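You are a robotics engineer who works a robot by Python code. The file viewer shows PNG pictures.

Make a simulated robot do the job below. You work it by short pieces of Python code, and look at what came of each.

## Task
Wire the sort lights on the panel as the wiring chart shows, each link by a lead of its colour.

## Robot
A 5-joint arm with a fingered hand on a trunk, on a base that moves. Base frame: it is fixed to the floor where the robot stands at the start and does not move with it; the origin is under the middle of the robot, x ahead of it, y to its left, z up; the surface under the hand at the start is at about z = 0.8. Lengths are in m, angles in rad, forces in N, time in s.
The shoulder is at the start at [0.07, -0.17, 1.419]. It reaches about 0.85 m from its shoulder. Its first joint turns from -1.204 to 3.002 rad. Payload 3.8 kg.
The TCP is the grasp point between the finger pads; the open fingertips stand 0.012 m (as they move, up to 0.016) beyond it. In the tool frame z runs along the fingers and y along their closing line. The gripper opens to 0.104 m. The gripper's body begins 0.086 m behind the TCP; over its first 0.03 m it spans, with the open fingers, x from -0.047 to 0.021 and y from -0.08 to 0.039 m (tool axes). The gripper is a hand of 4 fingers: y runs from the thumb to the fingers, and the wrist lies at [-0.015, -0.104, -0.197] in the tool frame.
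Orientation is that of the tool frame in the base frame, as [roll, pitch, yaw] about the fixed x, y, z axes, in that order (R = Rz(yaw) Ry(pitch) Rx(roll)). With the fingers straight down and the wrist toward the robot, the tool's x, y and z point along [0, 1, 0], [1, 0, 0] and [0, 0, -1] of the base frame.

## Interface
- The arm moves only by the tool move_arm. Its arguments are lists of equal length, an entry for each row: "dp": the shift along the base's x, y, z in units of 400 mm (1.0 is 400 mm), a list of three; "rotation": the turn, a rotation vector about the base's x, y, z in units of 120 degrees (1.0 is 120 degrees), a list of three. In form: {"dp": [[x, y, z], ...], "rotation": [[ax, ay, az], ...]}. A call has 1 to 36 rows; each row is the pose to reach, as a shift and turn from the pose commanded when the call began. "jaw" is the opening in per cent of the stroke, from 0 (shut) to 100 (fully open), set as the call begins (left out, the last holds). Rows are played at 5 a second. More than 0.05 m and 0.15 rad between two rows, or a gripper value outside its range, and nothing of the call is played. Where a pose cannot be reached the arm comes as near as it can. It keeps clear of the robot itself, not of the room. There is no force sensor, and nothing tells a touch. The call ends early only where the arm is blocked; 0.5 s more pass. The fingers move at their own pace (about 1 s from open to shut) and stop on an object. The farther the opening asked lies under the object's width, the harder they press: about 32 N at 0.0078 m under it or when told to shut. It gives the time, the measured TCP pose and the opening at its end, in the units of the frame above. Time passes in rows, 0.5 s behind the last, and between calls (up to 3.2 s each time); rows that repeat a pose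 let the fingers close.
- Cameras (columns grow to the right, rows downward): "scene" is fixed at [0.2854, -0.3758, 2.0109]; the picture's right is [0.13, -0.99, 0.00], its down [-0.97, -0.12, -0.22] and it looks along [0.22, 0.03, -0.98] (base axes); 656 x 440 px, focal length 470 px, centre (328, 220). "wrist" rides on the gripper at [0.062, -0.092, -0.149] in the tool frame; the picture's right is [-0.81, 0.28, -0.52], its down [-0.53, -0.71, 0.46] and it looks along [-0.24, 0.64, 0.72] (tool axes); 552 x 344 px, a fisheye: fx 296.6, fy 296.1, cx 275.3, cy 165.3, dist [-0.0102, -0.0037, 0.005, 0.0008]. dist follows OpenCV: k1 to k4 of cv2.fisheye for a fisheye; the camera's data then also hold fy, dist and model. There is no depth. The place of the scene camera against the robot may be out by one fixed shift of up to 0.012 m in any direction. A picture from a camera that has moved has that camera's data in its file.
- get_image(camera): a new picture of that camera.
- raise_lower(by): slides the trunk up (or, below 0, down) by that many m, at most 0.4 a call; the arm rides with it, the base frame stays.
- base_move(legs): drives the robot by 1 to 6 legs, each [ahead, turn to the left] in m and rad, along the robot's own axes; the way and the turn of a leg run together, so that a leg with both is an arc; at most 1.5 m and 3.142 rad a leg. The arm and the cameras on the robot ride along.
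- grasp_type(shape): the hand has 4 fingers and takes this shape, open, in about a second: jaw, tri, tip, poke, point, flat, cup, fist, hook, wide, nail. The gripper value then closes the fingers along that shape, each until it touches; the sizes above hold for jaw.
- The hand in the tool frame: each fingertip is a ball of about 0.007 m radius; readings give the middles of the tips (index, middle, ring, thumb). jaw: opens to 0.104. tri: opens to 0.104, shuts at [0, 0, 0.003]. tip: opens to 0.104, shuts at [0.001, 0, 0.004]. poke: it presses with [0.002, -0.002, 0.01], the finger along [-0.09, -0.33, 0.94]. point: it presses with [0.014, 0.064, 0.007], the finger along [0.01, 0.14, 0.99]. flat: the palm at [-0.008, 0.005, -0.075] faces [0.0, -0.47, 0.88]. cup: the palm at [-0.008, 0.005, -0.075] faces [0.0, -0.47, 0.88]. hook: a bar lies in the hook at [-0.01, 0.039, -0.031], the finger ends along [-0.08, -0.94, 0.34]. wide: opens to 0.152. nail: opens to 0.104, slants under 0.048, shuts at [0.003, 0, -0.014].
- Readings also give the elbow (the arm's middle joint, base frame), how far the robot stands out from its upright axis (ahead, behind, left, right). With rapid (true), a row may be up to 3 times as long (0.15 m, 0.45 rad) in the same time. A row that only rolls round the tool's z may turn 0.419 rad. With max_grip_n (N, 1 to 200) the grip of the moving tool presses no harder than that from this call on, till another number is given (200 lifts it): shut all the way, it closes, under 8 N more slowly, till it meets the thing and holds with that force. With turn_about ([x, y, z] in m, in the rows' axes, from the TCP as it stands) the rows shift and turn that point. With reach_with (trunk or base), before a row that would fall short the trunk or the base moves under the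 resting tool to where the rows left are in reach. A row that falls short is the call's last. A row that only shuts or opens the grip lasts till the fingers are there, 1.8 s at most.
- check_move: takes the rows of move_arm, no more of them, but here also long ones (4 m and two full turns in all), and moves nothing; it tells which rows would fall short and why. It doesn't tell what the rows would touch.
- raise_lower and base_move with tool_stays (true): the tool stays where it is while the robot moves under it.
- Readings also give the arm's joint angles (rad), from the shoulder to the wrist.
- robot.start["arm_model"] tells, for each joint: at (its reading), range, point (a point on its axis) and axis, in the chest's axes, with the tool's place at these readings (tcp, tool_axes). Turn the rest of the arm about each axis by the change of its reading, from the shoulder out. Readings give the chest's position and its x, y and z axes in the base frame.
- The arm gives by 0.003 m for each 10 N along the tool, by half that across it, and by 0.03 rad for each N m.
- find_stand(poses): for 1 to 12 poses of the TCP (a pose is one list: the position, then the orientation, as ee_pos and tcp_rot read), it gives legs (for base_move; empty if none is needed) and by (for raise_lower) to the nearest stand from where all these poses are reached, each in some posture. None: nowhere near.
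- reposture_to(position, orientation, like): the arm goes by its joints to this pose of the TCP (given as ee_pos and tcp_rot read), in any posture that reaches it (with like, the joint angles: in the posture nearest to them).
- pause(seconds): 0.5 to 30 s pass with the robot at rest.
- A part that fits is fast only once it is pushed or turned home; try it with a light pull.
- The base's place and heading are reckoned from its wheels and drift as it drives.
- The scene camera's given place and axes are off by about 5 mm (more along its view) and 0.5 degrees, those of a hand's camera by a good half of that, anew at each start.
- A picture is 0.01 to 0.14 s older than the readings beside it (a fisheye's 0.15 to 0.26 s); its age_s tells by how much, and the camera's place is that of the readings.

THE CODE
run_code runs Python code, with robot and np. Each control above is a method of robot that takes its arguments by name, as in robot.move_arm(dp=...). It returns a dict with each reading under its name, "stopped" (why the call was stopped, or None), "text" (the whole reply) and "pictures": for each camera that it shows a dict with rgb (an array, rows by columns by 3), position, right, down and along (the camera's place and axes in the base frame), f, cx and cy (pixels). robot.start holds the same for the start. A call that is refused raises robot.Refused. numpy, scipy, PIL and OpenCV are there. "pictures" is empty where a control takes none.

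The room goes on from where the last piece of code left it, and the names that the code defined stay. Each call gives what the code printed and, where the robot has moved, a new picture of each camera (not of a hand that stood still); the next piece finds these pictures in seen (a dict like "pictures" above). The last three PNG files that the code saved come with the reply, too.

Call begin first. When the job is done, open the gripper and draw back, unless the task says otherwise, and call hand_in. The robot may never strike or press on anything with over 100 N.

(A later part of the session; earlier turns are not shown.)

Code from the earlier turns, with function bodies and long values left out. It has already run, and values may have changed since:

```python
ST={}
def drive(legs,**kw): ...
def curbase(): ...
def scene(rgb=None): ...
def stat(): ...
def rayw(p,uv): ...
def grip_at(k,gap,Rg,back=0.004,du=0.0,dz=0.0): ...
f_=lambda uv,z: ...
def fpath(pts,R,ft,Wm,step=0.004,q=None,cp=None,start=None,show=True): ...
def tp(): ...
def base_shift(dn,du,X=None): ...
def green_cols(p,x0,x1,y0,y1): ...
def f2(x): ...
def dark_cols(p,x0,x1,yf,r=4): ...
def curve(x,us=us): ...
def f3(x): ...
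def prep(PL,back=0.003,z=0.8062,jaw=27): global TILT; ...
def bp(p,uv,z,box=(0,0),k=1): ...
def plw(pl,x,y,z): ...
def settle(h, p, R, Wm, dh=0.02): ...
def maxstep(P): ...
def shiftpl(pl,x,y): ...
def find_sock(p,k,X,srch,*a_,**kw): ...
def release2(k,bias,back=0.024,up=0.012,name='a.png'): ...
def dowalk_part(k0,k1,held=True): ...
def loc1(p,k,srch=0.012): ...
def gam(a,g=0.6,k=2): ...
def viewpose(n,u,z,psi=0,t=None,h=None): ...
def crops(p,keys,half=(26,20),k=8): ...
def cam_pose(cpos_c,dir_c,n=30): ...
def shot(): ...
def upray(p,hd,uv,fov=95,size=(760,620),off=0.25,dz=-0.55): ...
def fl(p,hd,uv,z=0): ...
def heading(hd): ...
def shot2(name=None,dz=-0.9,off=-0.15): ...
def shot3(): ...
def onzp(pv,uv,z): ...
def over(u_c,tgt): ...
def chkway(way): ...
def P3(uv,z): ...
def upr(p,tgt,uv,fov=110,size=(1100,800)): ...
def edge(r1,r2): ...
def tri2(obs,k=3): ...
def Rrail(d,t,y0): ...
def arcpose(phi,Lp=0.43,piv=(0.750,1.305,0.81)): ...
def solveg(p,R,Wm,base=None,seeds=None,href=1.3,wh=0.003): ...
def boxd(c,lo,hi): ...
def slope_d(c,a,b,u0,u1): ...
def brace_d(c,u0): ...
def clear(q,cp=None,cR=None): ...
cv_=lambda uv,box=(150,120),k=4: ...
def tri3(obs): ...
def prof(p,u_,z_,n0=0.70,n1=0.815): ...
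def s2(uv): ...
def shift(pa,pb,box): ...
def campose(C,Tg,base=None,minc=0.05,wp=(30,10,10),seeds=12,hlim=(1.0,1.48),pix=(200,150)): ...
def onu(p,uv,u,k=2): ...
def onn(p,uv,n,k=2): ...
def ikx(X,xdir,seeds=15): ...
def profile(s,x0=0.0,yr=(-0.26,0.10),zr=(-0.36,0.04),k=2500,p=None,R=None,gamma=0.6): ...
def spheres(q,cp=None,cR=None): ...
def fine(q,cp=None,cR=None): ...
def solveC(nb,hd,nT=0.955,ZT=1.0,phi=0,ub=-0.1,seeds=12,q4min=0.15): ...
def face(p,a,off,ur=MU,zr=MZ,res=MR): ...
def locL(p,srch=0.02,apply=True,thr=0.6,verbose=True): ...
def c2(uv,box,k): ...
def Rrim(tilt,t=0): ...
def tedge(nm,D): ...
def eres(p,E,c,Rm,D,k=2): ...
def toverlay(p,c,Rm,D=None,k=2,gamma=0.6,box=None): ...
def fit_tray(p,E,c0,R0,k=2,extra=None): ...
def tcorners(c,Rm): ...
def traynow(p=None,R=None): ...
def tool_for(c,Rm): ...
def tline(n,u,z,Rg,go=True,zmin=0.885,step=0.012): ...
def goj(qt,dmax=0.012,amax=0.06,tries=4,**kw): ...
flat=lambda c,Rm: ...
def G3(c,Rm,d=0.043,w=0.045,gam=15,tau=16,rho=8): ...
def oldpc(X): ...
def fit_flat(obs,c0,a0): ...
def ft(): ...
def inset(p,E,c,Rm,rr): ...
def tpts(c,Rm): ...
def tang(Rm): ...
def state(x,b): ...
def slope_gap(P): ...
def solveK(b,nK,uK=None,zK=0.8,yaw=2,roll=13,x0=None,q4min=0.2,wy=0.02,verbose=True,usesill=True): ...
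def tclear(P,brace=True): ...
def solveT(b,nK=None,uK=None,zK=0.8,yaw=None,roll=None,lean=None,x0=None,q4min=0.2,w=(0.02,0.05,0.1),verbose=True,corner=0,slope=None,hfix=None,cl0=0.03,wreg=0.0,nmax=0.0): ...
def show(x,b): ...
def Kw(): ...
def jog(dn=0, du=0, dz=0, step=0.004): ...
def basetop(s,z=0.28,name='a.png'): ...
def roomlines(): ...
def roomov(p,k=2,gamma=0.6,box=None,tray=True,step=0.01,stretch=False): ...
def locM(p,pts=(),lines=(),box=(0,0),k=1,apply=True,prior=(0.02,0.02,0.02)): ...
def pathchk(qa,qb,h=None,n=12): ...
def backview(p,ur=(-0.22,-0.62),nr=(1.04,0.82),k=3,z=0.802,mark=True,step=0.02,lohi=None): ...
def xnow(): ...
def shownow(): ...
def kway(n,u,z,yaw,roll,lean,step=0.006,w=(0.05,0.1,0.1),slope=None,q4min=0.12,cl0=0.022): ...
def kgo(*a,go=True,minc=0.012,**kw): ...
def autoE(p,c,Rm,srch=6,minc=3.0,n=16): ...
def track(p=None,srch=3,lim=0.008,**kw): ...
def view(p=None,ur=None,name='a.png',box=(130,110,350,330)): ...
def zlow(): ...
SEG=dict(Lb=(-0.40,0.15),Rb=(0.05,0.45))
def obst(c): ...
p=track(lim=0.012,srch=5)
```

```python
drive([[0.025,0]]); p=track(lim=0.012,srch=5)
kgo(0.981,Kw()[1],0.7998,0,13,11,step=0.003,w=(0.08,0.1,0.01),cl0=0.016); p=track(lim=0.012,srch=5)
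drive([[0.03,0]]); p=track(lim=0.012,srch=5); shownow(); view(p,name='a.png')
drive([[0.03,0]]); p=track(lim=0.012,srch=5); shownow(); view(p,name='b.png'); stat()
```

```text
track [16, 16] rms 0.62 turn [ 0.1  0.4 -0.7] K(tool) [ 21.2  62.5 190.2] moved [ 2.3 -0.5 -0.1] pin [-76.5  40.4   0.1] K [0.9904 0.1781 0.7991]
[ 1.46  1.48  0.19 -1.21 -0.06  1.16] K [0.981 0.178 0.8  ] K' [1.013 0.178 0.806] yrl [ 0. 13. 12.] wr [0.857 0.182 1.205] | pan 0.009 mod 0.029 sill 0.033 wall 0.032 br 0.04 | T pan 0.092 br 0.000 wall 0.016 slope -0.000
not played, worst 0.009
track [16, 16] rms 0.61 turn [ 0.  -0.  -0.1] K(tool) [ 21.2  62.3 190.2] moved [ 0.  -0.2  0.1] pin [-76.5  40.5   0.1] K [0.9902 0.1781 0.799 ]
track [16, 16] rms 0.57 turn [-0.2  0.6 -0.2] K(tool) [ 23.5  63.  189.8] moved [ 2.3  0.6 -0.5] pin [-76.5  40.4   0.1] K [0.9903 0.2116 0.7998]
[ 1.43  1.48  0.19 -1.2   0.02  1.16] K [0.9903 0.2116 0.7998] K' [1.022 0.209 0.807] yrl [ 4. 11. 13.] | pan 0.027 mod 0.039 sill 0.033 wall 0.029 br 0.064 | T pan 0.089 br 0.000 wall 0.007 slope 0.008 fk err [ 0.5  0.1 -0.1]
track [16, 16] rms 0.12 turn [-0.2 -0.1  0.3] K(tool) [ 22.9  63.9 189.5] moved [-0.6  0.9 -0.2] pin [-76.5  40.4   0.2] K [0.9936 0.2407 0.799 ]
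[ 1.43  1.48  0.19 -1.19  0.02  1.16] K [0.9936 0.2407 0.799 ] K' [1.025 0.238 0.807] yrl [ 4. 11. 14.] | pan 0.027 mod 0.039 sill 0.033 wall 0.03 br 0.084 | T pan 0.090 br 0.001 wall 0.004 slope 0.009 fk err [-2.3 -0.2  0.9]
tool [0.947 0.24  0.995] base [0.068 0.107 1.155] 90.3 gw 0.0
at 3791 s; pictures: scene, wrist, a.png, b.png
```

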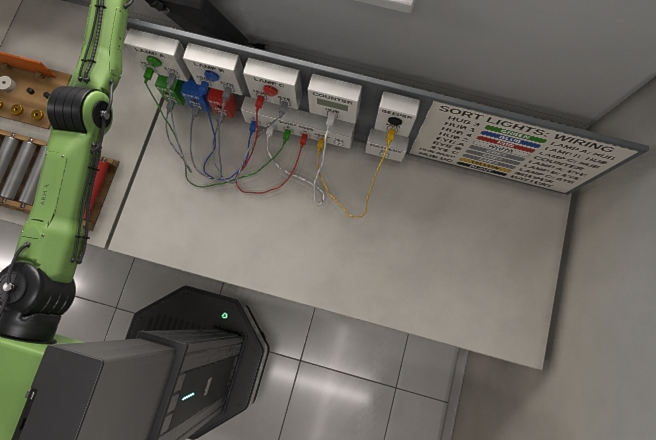

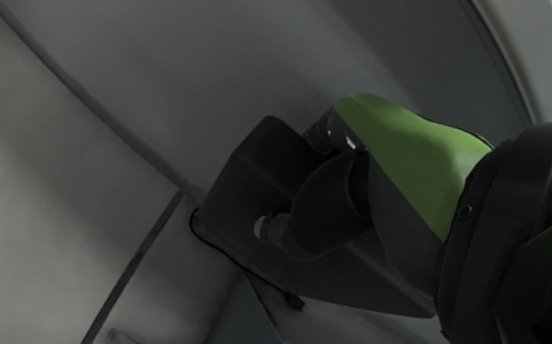

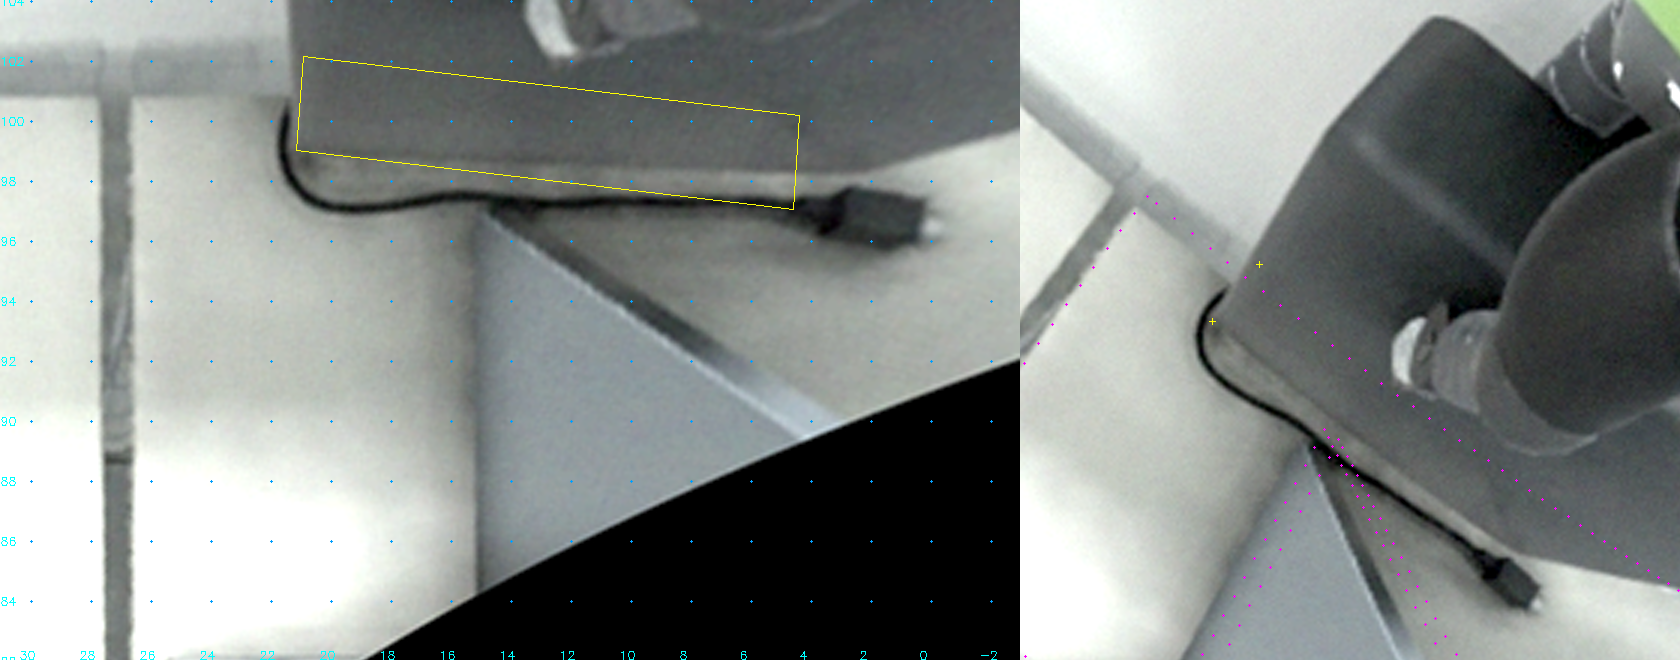

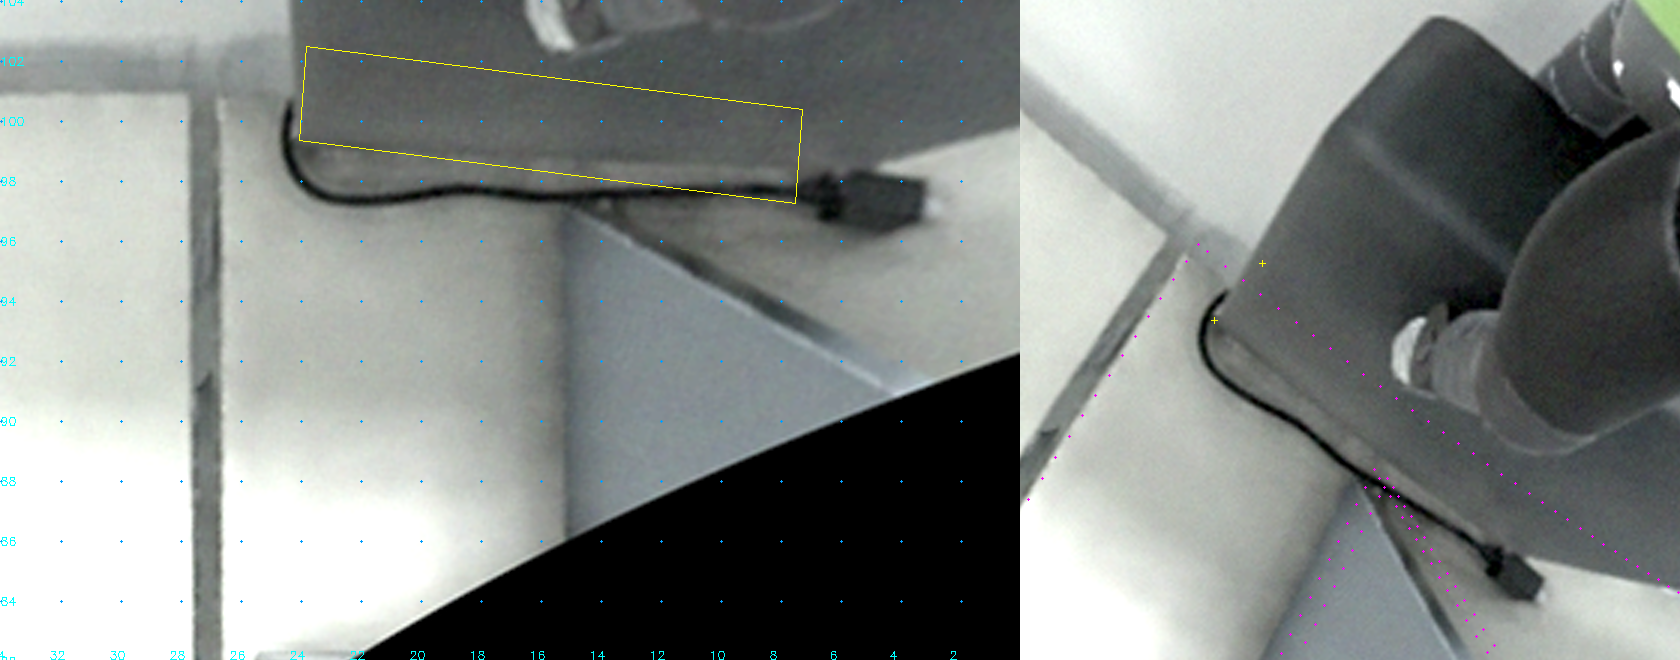

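```python
kgo(0.974,Kw()[1]+0.004,0.8003,-5,13,10,step=0.003,w=(0.08,0.1,0.01),cl0=0.016); p=track(lim=0.012,srch=5); view(p,name='a.png')
drive([[0.045,0]]); p=track(lim=0.012,srch=5); shownow(); view(p,name='b.png'); stat()
```

```text
[ 1.5   1.48  0.2  -1.23 -0.17  1.16] K [0.974 0.245 0.8  ] K' [1.006 0.247 0.806] yrl [-5. 13. 11.] wr [0.857 0.241 1.207] | pan 0.027 mod 0.044 sill 0.032 wall 0.034 br 0.084 | T pan 0.094 br 0.000 wall 0.017 slope -0.006
[ 1.5   1.48  0.2  -1.24 -0.17  1.15] K [0.974  0.2431 0.7998] K' [1.006 0.246 0.806] yrl [-5. 13. 11.] | pan 0.027 mod 0.043 sill 0.033 wall 0.034 br 0.083 | T pan 0.095 br 0.000 wall 0.017 slope -0.006 fk err [-1.   1.  -0.7]
track [16, 16] rms 0.65 turn [ 0.2  0.1 -0.2] K(tool) [ 23.4  63.2 189.7] moved [ 0.5 -0.7  0.2] pin [-76.5  40.4   0.1] K [0.9732 0.2434 0.7997]
track [16, 15] rms 1.01 turn [ 0.2 -0.3 -0.5] K(tool) [ 22.8  62.2 190.1] moved [-0.6 -1.   0.4] pin [-76.5  40.6  -0. ] K [0.9718 0.2905 0.799 ]
[ 1.51  1.48  0.2  -1.24 -0.17  1.15] K [0.9718 0.2905 0.799 ] K' [1.003 0.294 0.805] yrl [-6. 13. 10.] | pan 0.034 mod 0.049 sill 0.032 wall 0.035 br 0.122 | T pan 0.098 br 0.007 wall 0.017 slope -0.008 fk err [-1.   0.1  1.1]
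tool [0.936 0.289 0.997] base [0.068 0.154 1.155] 90.3 gw 0.0
at 3794 s; pictures: scene, wrist, a.png, b.png
```

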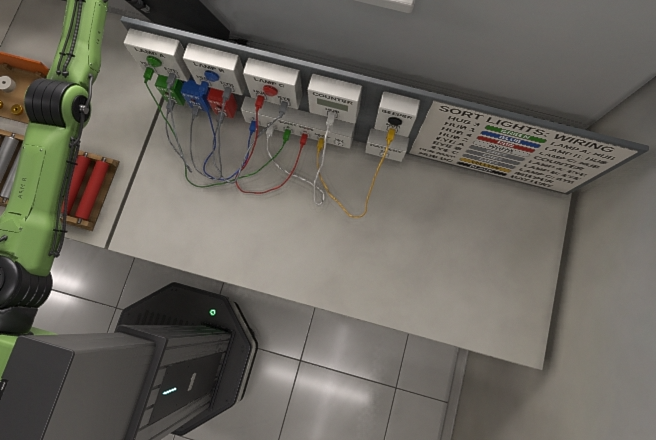

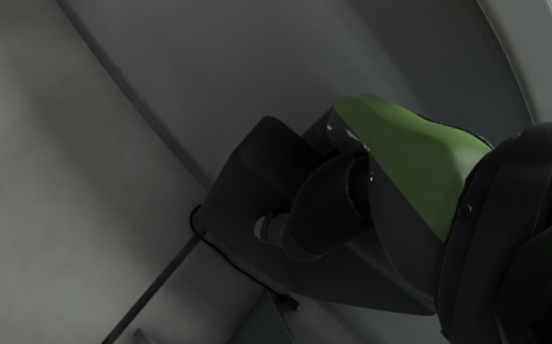

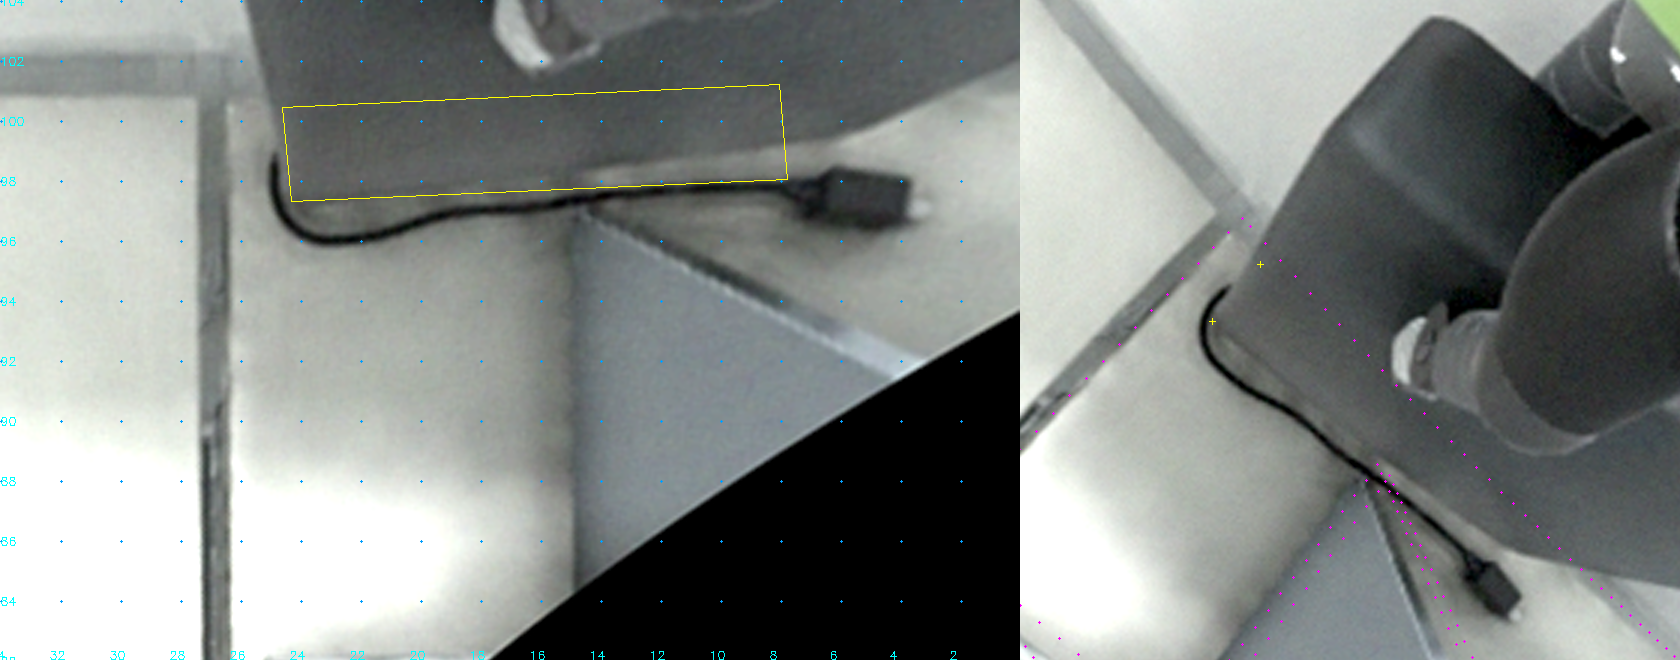

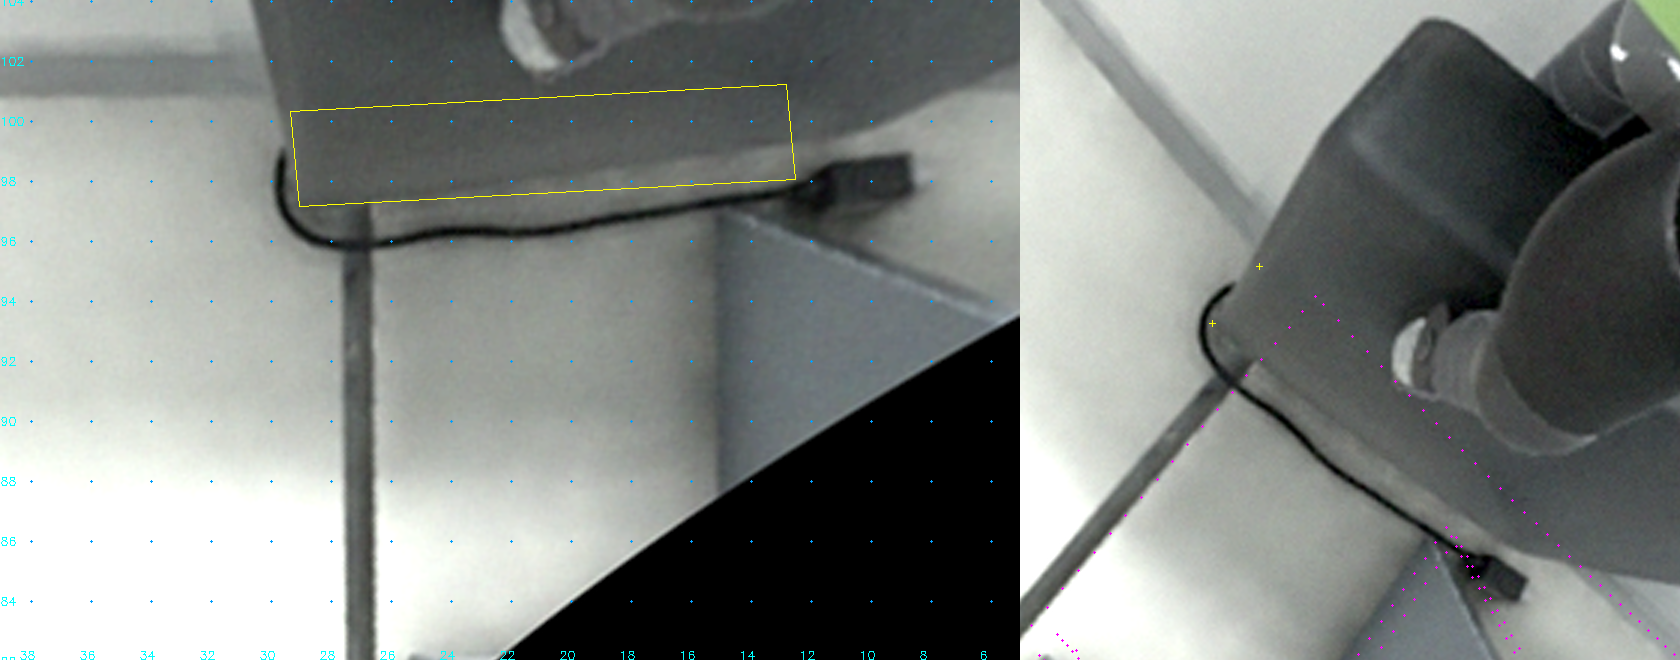

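```python
import inspect
p=view(); stat(); shownow()
sc=scene() if False else None
```

```text
tool [0.936 0.289 0.997] base [0.068 0.154 1.155] 90.3 gw 0.0
[ 1.51  1.48  0.2  -1.24 -0.17  1.15] K [0.9718 0.2905 0.799 ] K' [1.003 0.294 0.805] yrl [-6. 13. 10.] | pan 0.034 mod 0.049 sill 0.032 wall 0.035 br 0.122 | T pan 0.098 br 0.007 wall 0.017 slope -0.008 fk err [-1.   0.1  1.1]
at 3794 s; pictures: a.png
```

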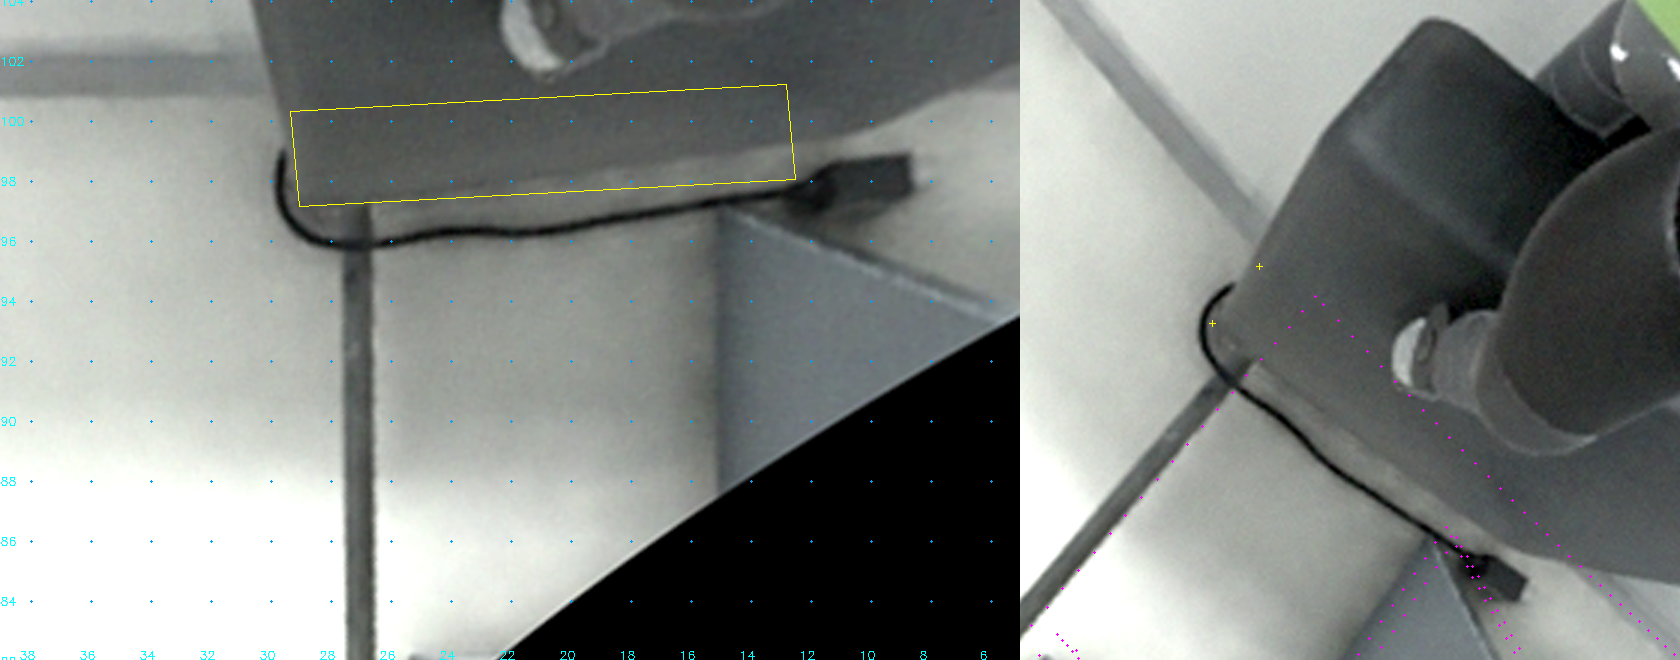

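```python
print(SEG); drive([[0.03,0]]); p=track(lim=0.012,srch=5); view(p); stat(); shownow()
```

```text
{'Lb': (-0.4, 0.15), 'Rb': (0.05, 0.45)}
track [16, 15] rms 0.58 turn [-0.  -1.   0.5] K(tool) [ 18.7  62.3 190.5] moved [-4.1  0.1  0.4] pin [-76.5  40.8   0.1] K [0.9723 0.314  0.8015]
tool [0.936 0.316 0.999] base [0.068 0.18  1.156] 90.3 gw 0.0
[ 1.51  1.48  0.2  -1.24 -0.17  1.16] K [0.9723 0.314  0.8015] K' [1.004 0.317 0.807] yrl [-5. 14. 10.] | pan 0.049 mod 0.06 sill 0.031 wall 0.035 br 0.145 | T pan 0.098 br 0.011 wall 0.017 slope -0.007 fk err [-0.7 -0.8 -0.3]
at 3796 s; pictures: scene, wrist, a.png
```

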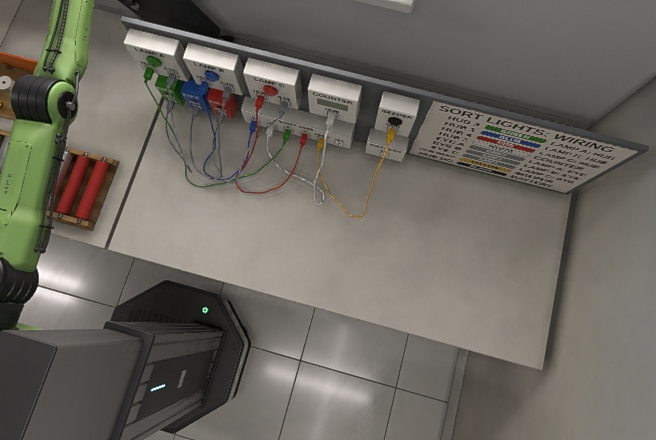

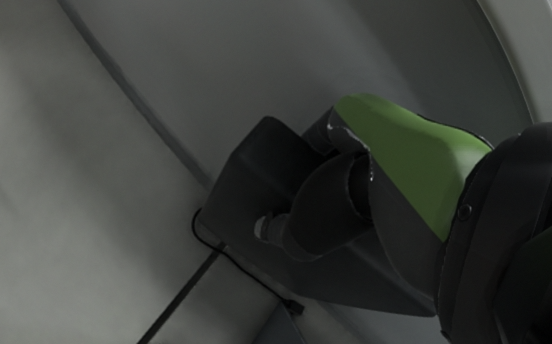

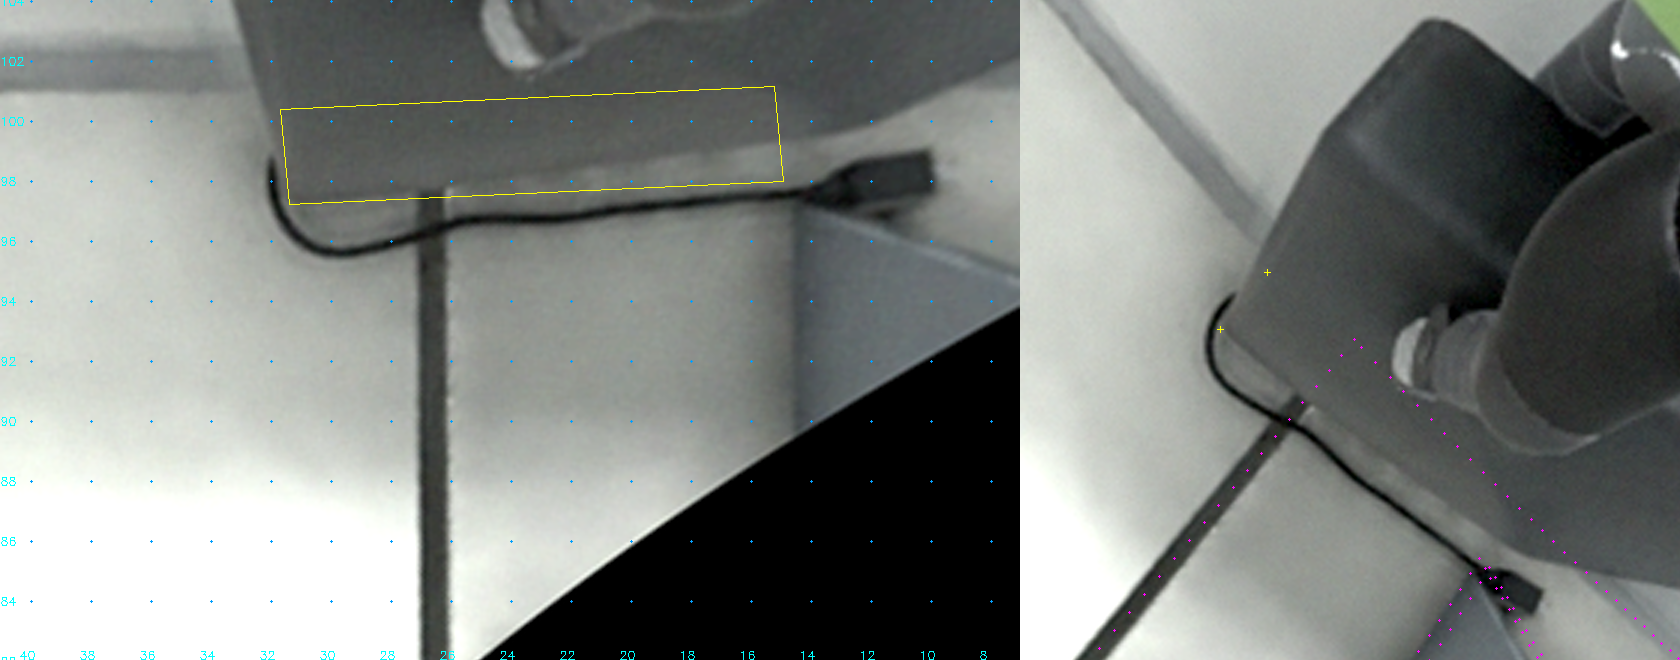

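```python
drive([[0.03,0]]); p=track(lim=0.012,srch=5); view(p); stat(); shownow()
```

```text
track [15, 15] rms 0.75 turn [-0.   0.2 -0. ] K(tool) [ 19.5  62.4 190.4] moved [ 0.8  0.1 -0.1] pin [-76.5  40.7   0.1] K [0.9734 0.3458 0.7993]
tool [0.937 0.347 0.997] base [0.07  0.211 1.155] 90.3 gw 0.0
[ 1.51  1.48  0.2  -1.24 -0.17  1.16] K [0.9734 0.3458 0.7993] K' [1.005 0.349 0.805] yrl [-5. 14. 10.] | pan 0.073 mod 0.078 sill 0.031 wall 0.033 br 0.174 | T pan 0.101 br 0.035 wall 0.017 slope -0.007 fk err [-0.6 -0.8  1.4]
at 3797 s; pictures: scene, wrist, a.png
```

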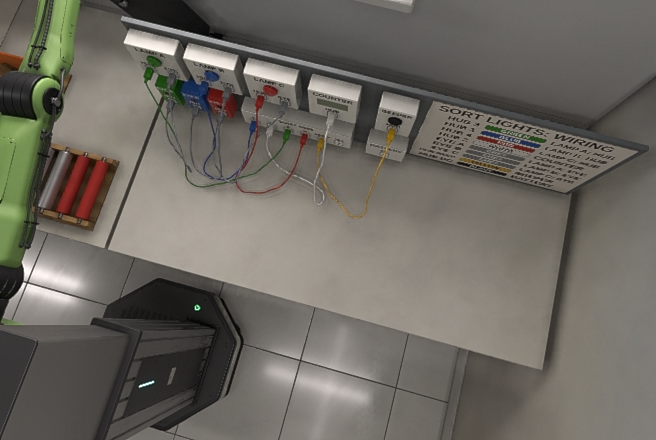

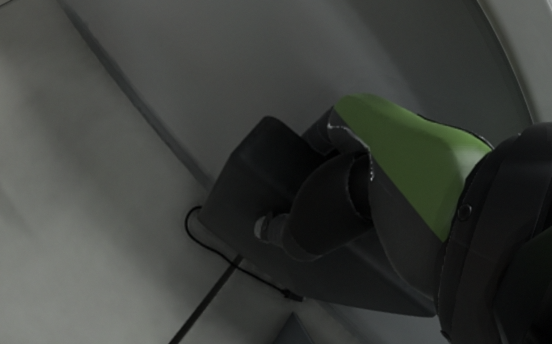

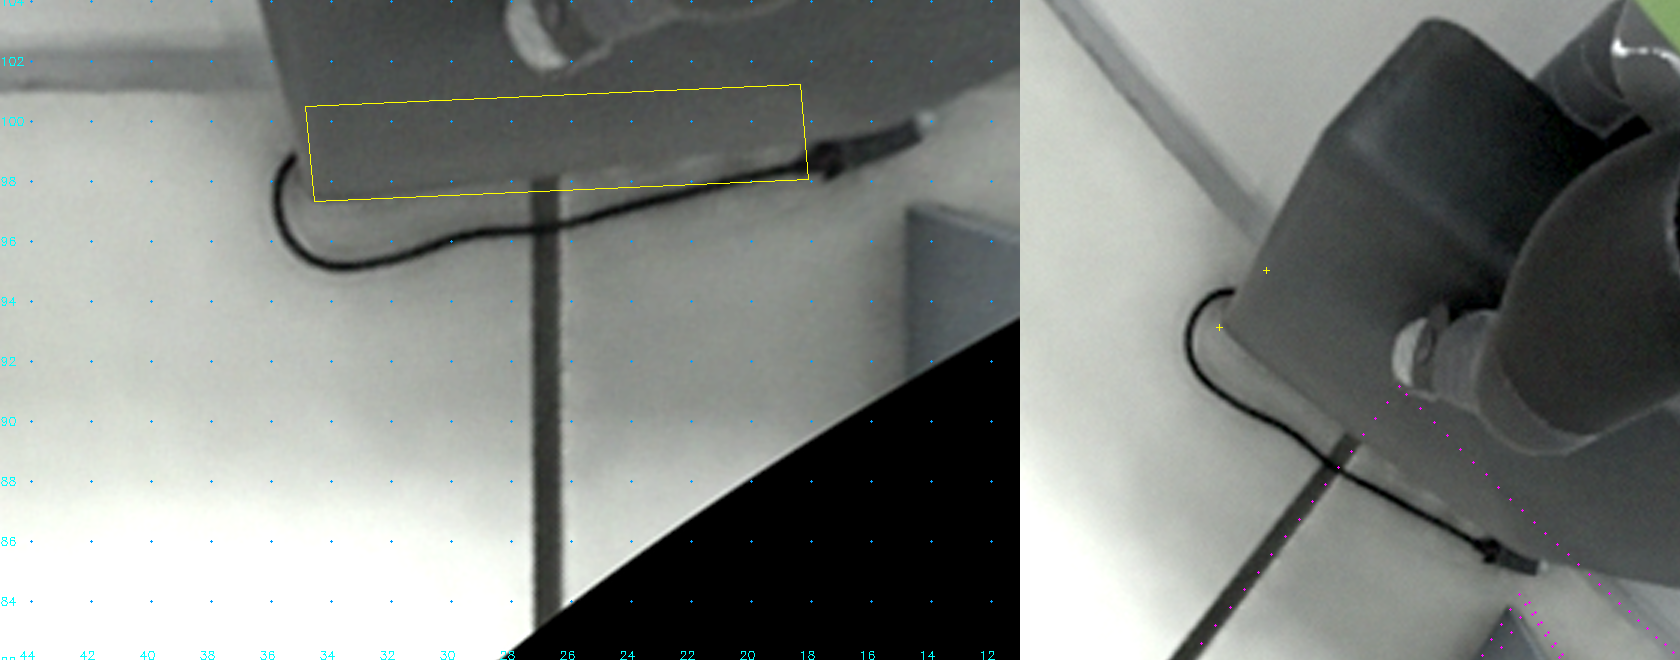

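```python
kgo(0.962,None,0.7995,-6,13,9); drive([[0.03,0]]); p=track(lim=0.012,srch=5); view(p,ur=(0.44,0.08)); stat(); shownow()
```

```text
[ 1.53  1.49  0.2  -1.27 -0.2   1.16] K [0.962 0.346 0.8  ] K' [0.994 0.349 0.804] yrl [-6. 13.  9.] wr [0.859 0.338 1.21 ] | pan 0.069 mod 0.077 sill 0.033 wall 0.038 br 0.17 | T pan 0.098 br 0.033 wall 0.024 slope -0.017
[ 1.54  1.49  0.2  -1.27 -0.2   1.15] K [0.9613 0.3464 0.7986] K' [0.993 0.35  0.804] yrl [-6. 13.  9.] | pan 0.068 mod 0.075 sill 0.033 wall 0.037 br 0.169 | T pan 0.097 br 0.033 wall 0.024 slope -0.018 fk err [ 1.9 -1.2  0.2]
track [15, 13] rms 1.26 turn [-0.4  1.4  0.1] K(tool) [ 23.8  63.8 189.3] moved [ 4.3  1.4 -1. ] pin [-76.5  41.1   0.1] K [0.9606 0.381  0.8001]
tool [0.93  0.375 0.999] base [0.067 0.243 1.155] 90.2 gw -0.0004
[ 1.53  1.49  0.2  -1.27 -0.2   1.16] K [0.9606 0.381  0.8001] K' [0.992 0.384 0.805] yrl [-6. 12.  9.] | pan 0.093 mod 0.099 sill 0.033 wall 0.04 br 0.197 | T pan 0.099 br 0.067 wall 0.025 slope -0.017 fk err [-0.9 -1.5  0. ]
at 3799 s; pictures: scene, wrist, a.png
```

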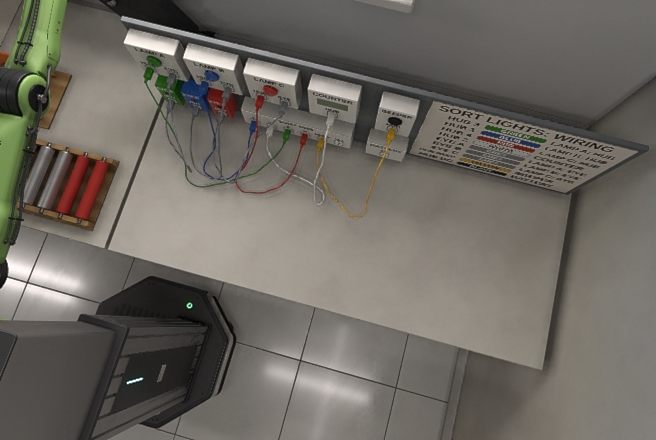

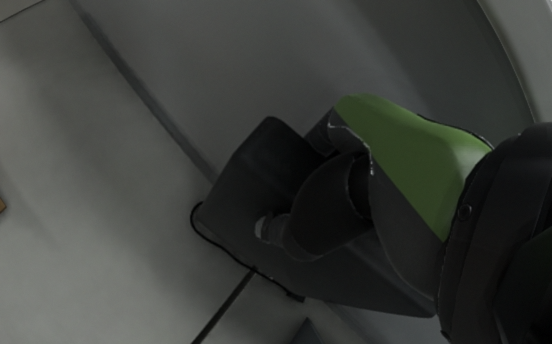

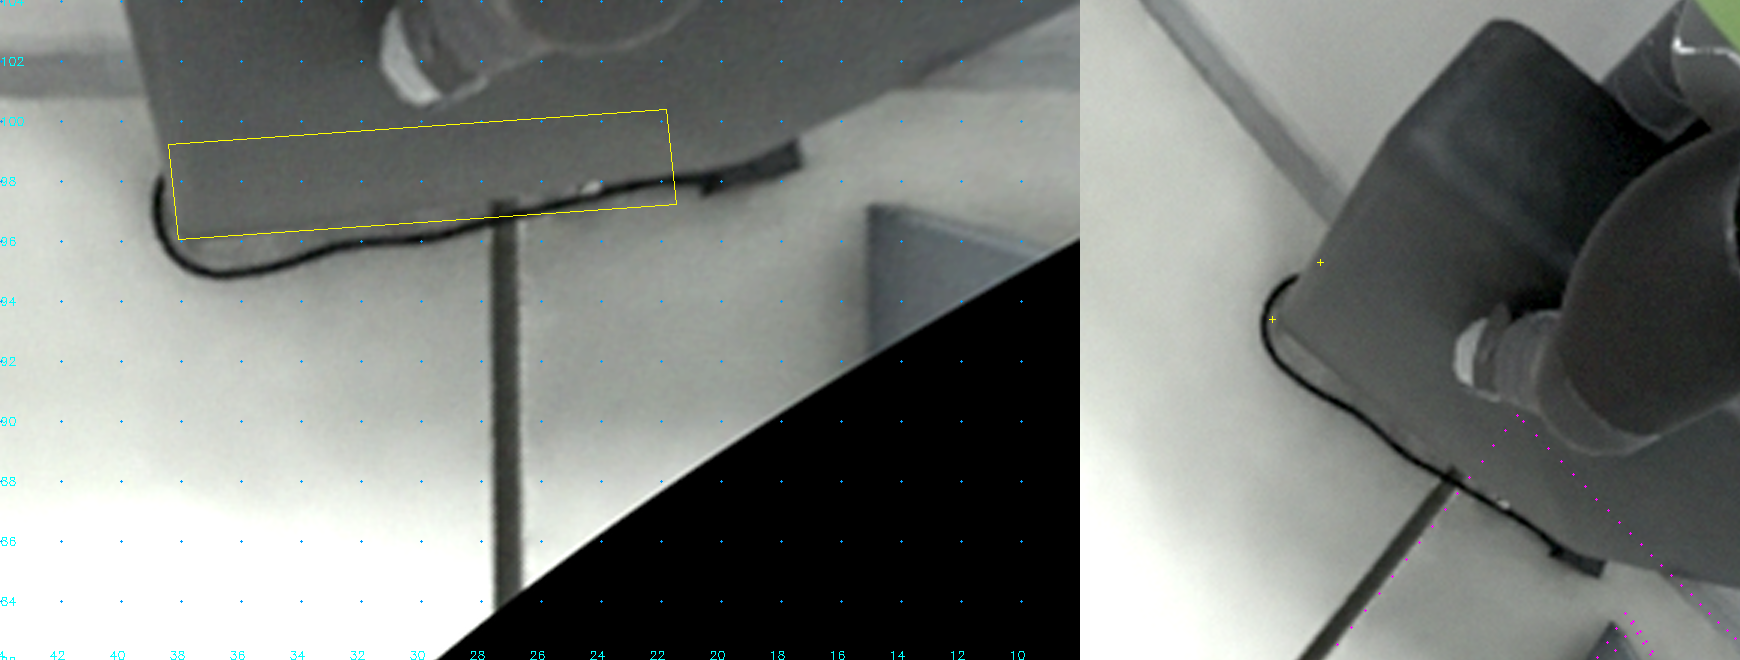

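```python
kgo(0.945,None,0.7995,-6,13,9); drive([[0.025,0]]); kgo(0.93,None,0.7995,-6,13,9); drive([[0.02,0]]); p=track(lim=0.012,srch=5); view(p,ur=(0.5,0.14)); stat(); shownow()
```

```text
[ 1.5   1.47  0.22 -1.32 -0.19  1.16] K [0.945 0.381 0.8  ] K' [0.977 0.384 0.803] yrl [-6. 13.  7.] wr [0.856 0.38  1.213] | pan 0.101 mod 0.107 sill 0.036 wall 0.047 br 0.207 | T pan 0.092 br 0.068 wall 0.040 slope -0.031
[ 1.5   1.48  0.22 -1.32 -0.19  1.16] K [0.9485 0.3796 0.7987] K' [0.98  0.383 0.803] yrl [-6. 13.  7.] | pan 0.1 mod 0.105 sill 0.035 wall 0.045 br 0.205 | T pan 0.094 br 0.067 wall 0.037 slope -0.029 fk err [-0.6 -1.6  1.2]
[ 1.5   1.47  0.23 -1.37 -0.18  1.15] K [0.93  0.403 0.8  ] K' [0.962 0.406 0.802] yrl [-6. 13.  5.] wr [0.855 0.403 1.216] | pan 0.122 mod 0.126 sill 0.039 wall 0.053 br 0.229 | T pan 0.092 br 0.090 wall 0.054 slope -0.044
[ 1.5   1.48  0.23 -1.37 -0.19  1.16] K [0.9322 0.404  0.7989] K' [0.964 0.407 0.802] yrl [-6. 13.  5.] | pan 0.123 mod 0.127 sill 0.038 wall 0.053 br 0.229 | T pan 0.095 br 0.091 wall 0.051 slope -0.042 fk err [-1.9 -0.2  1.5]
track [16, 16] rms 0.88 turn [ 0.2 -0.9  1.5] K(tool) [ 19.1  63.6 189.9] moved [-4.7 -0.2  0.6] pin [-76.5  41.2   0.1] K [0.9313 0.4206 0.8   ]
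tool [0.913 0.426 1.   ] base [0.068 0.287 1.155] 90.4 gw 0.001
[ 1.5   1.47  0.23 -1.37 -0.18  1.16] K [0.9313 0.4206 0.8   ] K' [0.963 0.423 0.803] yrl [-5. 15.  5.] | pan 0.145 mod 0.147 sill 0.038 wall 0.053 br 0.253 | T pan 0.101 br 0.109 wall 0.056 slope -0.043 fk err [-0.6  0.4  0.8]
at 3804 s; pictures: scene, wrist, a.png
```

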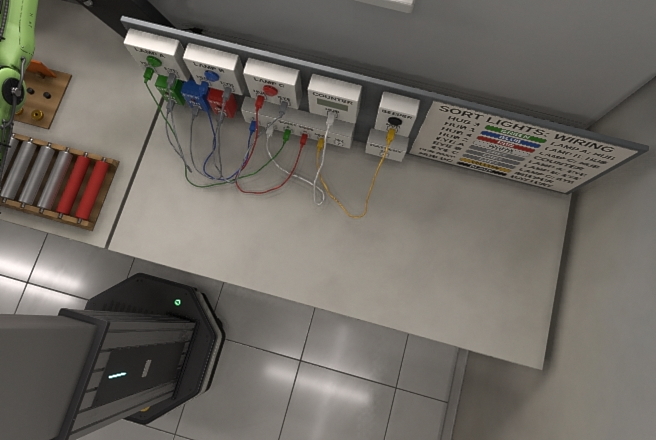

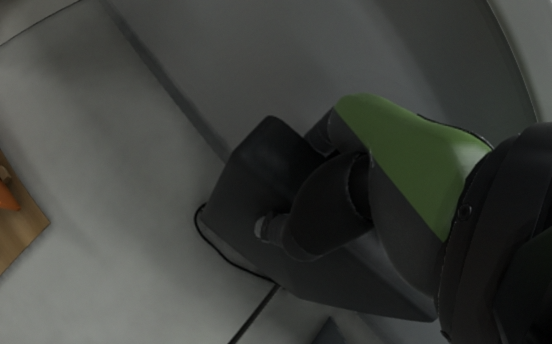

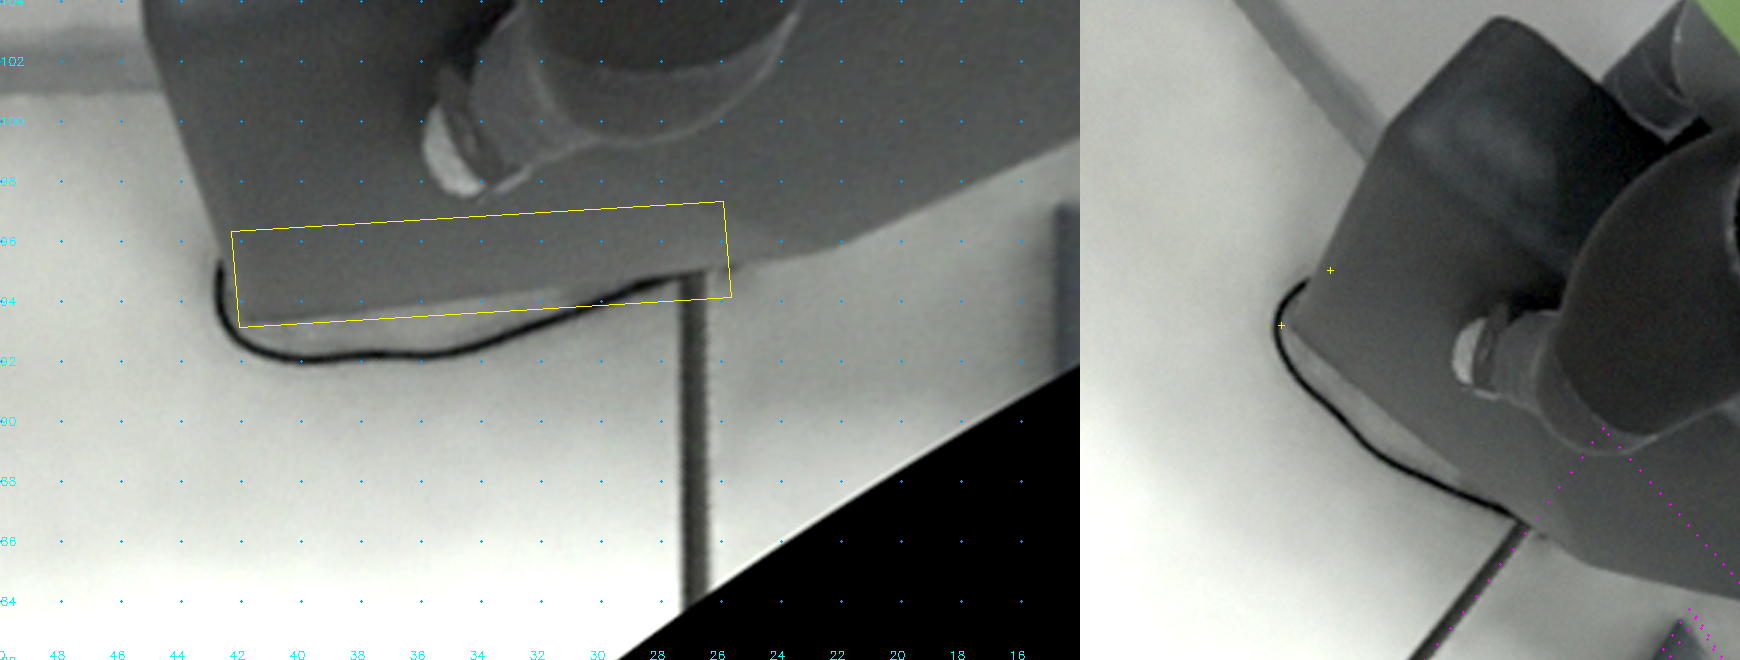

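```python
b=curbase(); x=xnow()
for hf in (ST['cp'][2],None):
    x=xnow()
    for n_,u_,yw in [(0.90,0.44,0),(0.87,0.46,5),(0.83,0.47,10),(0.78,0.47,15),(0.73,0.47,20),(0.68,0.47,25)]:
        x=solveT(b,nK=n_,uK=u_,zK=0.8,yaw=yw,roll=14,lean=6,x0=x,w=(0.02,0.1,0.1),hfix=hf,q4min=0.12,wreg=0.1)
    print()
print(robot.start['arm_model'])
```

```text
[ 1.39  1.43  0.29 -1.49  0.1   1.16] K [0.9  0.44 0.8 ] K' [0.932 0.436 0.801] yrl [ 8. 15.  2.] wr [0.849 0.466 1.22 ] | pan 0.173 mod 0.17 sill 0.05 wall 0.07 br 0.277 | T pan 0.049 br 0.125 wall 0.097 slope -0.069
[ 1.35  1.38  0.33 -1.59  0.17  1.16] K [0.87 0.46 0.8 ] K' [0.902 0.455 0.8  ] yrl [10. 17. -0.] wr [0.842 0.495 1.221] | pan 0.196 mod 0.189 sill 0.062 wall 0.085 br 0.296 | T pan 0.046 br 0.146 wall 0.114 slope -0.095
[ 1.44  1.38  0.31 -1.66  0.01  1.16] K [0.831 0.47  0.804] K' [0.864 0.469 0.8  ] yrl [ 2. 16. -6.] wr [0.842 0.493 1.226] | pan 0.2 mod 0.19 sill 0.07 wall 0.097 br 0.306 | T pan 0.052 br 0.158 wall 0.138 slope -0.126
[ 1.44  1.37  0.31 -1.76  0.04  1.16] K [0.787 0.47  0.807] K' [0.818 0.468 0.8  ] yrl [  4.  17. -12.] wr [0.841 0.5   1.226] | pan 0.202 mod 0.195 sill 0.086 wall 0.115 br 0.307 | T pan 0.050 br 0.174 wall 0.158 slope -0.163
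[ 1.43  1.35  0.3  -1.86  0.07  1.16] K [0.742 0.47  0.81 ] K' [0.772 0.467 0.8  ] yrl [  6.  18. -18.] wr [0.84  0.508 1.22 ] | pan 0.204 mod 0.199 sill 0.093 wall 0.134 br 0.308 | T pan 0.070 br 0.210 wall 0.179 slope -0.200
[ 1.44  1.35  0.25 -1.93  0.1   1.16] K [0.697 0.47  0.813] K' [0.726 0.466 0.8  ] yrl [  9.  19. -24.] wr [0.841 0.509 1.209] | pan 0.199 mod 0.2 sill 0.089 wall 0.142 br 0.306 | T pan 0.095 br 0.220 wall 0.200 slope -0.237

[ 1.46  1.45  0.62 -1.75 -0.07  1.05] K [0.9  0.44 0.8 ] K' [0.932 0.44  0.803] yrl [-0. 14.  6.] wr [0.82  0.45  1.216] | pan 0.158 mod 0.147 sill 0.064 wall 0.088 br 0.266 | T pan 0.067 br 0.127 wall 0.097 slope -0.069
[ 1.44  1.42  0.77 -1.91 -0.03  1.02] K [0.87 0.46 0.8 ] K' [0.902 0.46  0.803] yrl [ 0. 14.  6.] wr [0.793 0.47  1.216] | pan 0.177 mod 0.163 sill 0.087 wall 0.116 br 0.284 | T pan 0.052 br 0.147 wall 0.127 slope -0.095
[ 1.41  1.38  0.65 -1.91 -0.    1.06] K [0.831 0.47  0.801] K' [0.864 0.47  0.8  ] yrl [ 1. 17. -2.] wr [0.808 0.5   1.223] | pan 0.202 mod 0.182 sill 0.09 wall 0.119 br 0.306 | T pan 0.052 br 0.159 wall 0.158 slope -0.128
[ 1.42  1.37  0.52 -1.93  0.03  1.1 ] K [0.787 0.47  0.805] K' [0.818 0.468 0.8  ] yrl [  3.  17. -10.] wr [0.823 0.505 1.226] | pan 0.205 mod 0.188 sill 0.095 wall 0.126 br 0.31 | T pan 0.051 br 0.182 wall 0.168 slope -0.164
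[ 1.35  1.31  0.41 -1.93  0.11  1.14] K [0.742 0.47  0.809] K' [0.773 0.466 0.8  ] yrl [  7.  23. -16.] wr [0.826 0.54  1.218] | pan 0.219 mod 0.214 sill 0.105 wall 0.142 br 0.325 | T pan 0.072 br 0.219 wall 0.187 slope -0.201
[ 1.25  1.23  0.32 -1.94  0.2   1.18] K [0.697 0.47  0.811] K' [0.727 0.464 0.8  ] yrl [ 11.  30. -19.] wr [0.818 0.586 1.199] | pan 0.238 mod 0.247 sill 0.111 wall 0.165 br 0.348 | T pan 0.111 br 0.247 wall 0.212 slope -0.238

{'at': [-0.92502, 1.7558, 0.0, 1.09135, 0.0, 0.47962, 1.7558], 'range': [[-1.15192, 2.96706], [-0.40143, 2.56563], [0.0, 0.0], [0.03491, 2.51327], [0.0, 0.0], [-2.00713, 2.00713], [-3.00197, 3.00197]], 'point': [[0.07, -0.1, 0.0001], [0.07, -0.1691, 0.0001], [0.0849, -0.2692, 0.0114], [0.1377, -0.5028, 0.0141], [0.1879, -0.5698, -0.0316], [0.3039, -0.6573, -0.1583], [0.337, -0.6573, -0.2023]], 'axis': [[0.0, -1.0, 0.0003], [-0.6018, 0.0003, 0.7986], [0.0, 0.0, 0.0], [0.785, 0.1842, 0.5915], [0.0, 0.0, 0.0], [0.785, 0.1842, 0.5915], [0.6018, -0.0002, -0.7986]], 'slides': [False, False, False, False, False, False, False], 'tcp': [0.4083, -0.6424, -0.3556], 'tool_axes': [[-0.0001, 1.0, -0.0003], [1.0, 0.0001, 0.0], [0.0, -0.0003, -1.0]]}
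at 3804 s; pictures: none, as the robot has not moved
```

```python
kgo(0.915,None,0.7995,-4,14,4); drive([[0.025,0]]); kgo(0.90,None,0.7995,-4,14,3); drive([[0.025,0]]); p=track(lim=0.012,srch=5); view(p,ur=(0.56,0.20)); stat(); shownow()
```

```text
[ 1.5   1.48  0.24 -1.42 -0.17  1.16] K [0.915 0.421 0.8  ] K' [0.947 0.423 0.801] yrl [-4. 14.  3.] wr [0.855 0.426 1.219] | pan 0.143 mod 0.146 sill 0.042 wall 0.058 br 0.25 | T pan 0.089 br 0.108 wall 0.073 slope -0.057
[ 1.51  1.48  0.24 -1.41 -0.18  1.15] K [0.9163 0.4225 0.8006] K' [0.948 0.425 0.803] yrl [-4. 14.  3.] | pan 0.143 mod 0.146 sill 0.041 wall 0.059 br 0.25 | T pan 0.090 br 0.110 wall 0.072 slope -0.055 fk err [-0.3 -0.3  0.6]
[ 1.5   1.47  0.24 -1.45 -0.17  1.16] K [0.9   0.453 0.8  ] K' [0.932 0.455 0.8  ] yrl [-4. 14.  1.] wr [0.853 0.46  1.22 ] | pan 0.174 mod 0.176 sill 0.047 wall 0.065 br 0.282 | T pan 0.085 br 0.141 wall 0.087 slope -0.070
[ 1.51  1.48  0.24 -1.45 -0.17  1.16] K [0.9019 0.4531 0.7993] K' [0.934 0.455 0.8  ] yrl [-4. 14.  1.] | pan 0.173 mod 0.174 sill 0.045 wall 0.063 br 0.281 | T pan 0.087 br 0.140 wall 0.085 slope -0.068 fk err [-1.1  0.7  1.5]
track [15, 15] rms 0.64 turn [-0.1  0.7 -1.9] K(tool) [ 23.6  63.5 189.4] moved [ 4.5 -0.1 -0.5] pin [-76.5  41.1  -0.2] K [0.8978 0.4866 0.7993]
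tool [0.895 0.488 1.   ] base [0.068 0.345 1.154] 90.7 gw 0.0002
[ 1.5   1.47  0.25 -1.46 -0.17  1.15] K [0.8978 0.4866 0.7993] K' [0.93 0.49 0.8 ] yrl [-5. 13.  1.] | pan 0.202 mod 0.202 sill 0.047 wall 0.064 br 0.311 | T pan 0.105 br 0.174 wall 0.084 slope -0.072 fk err [ 1.  -0.6 -0.5]
at 3808 s; pictures: scene, wrist, a.png
```

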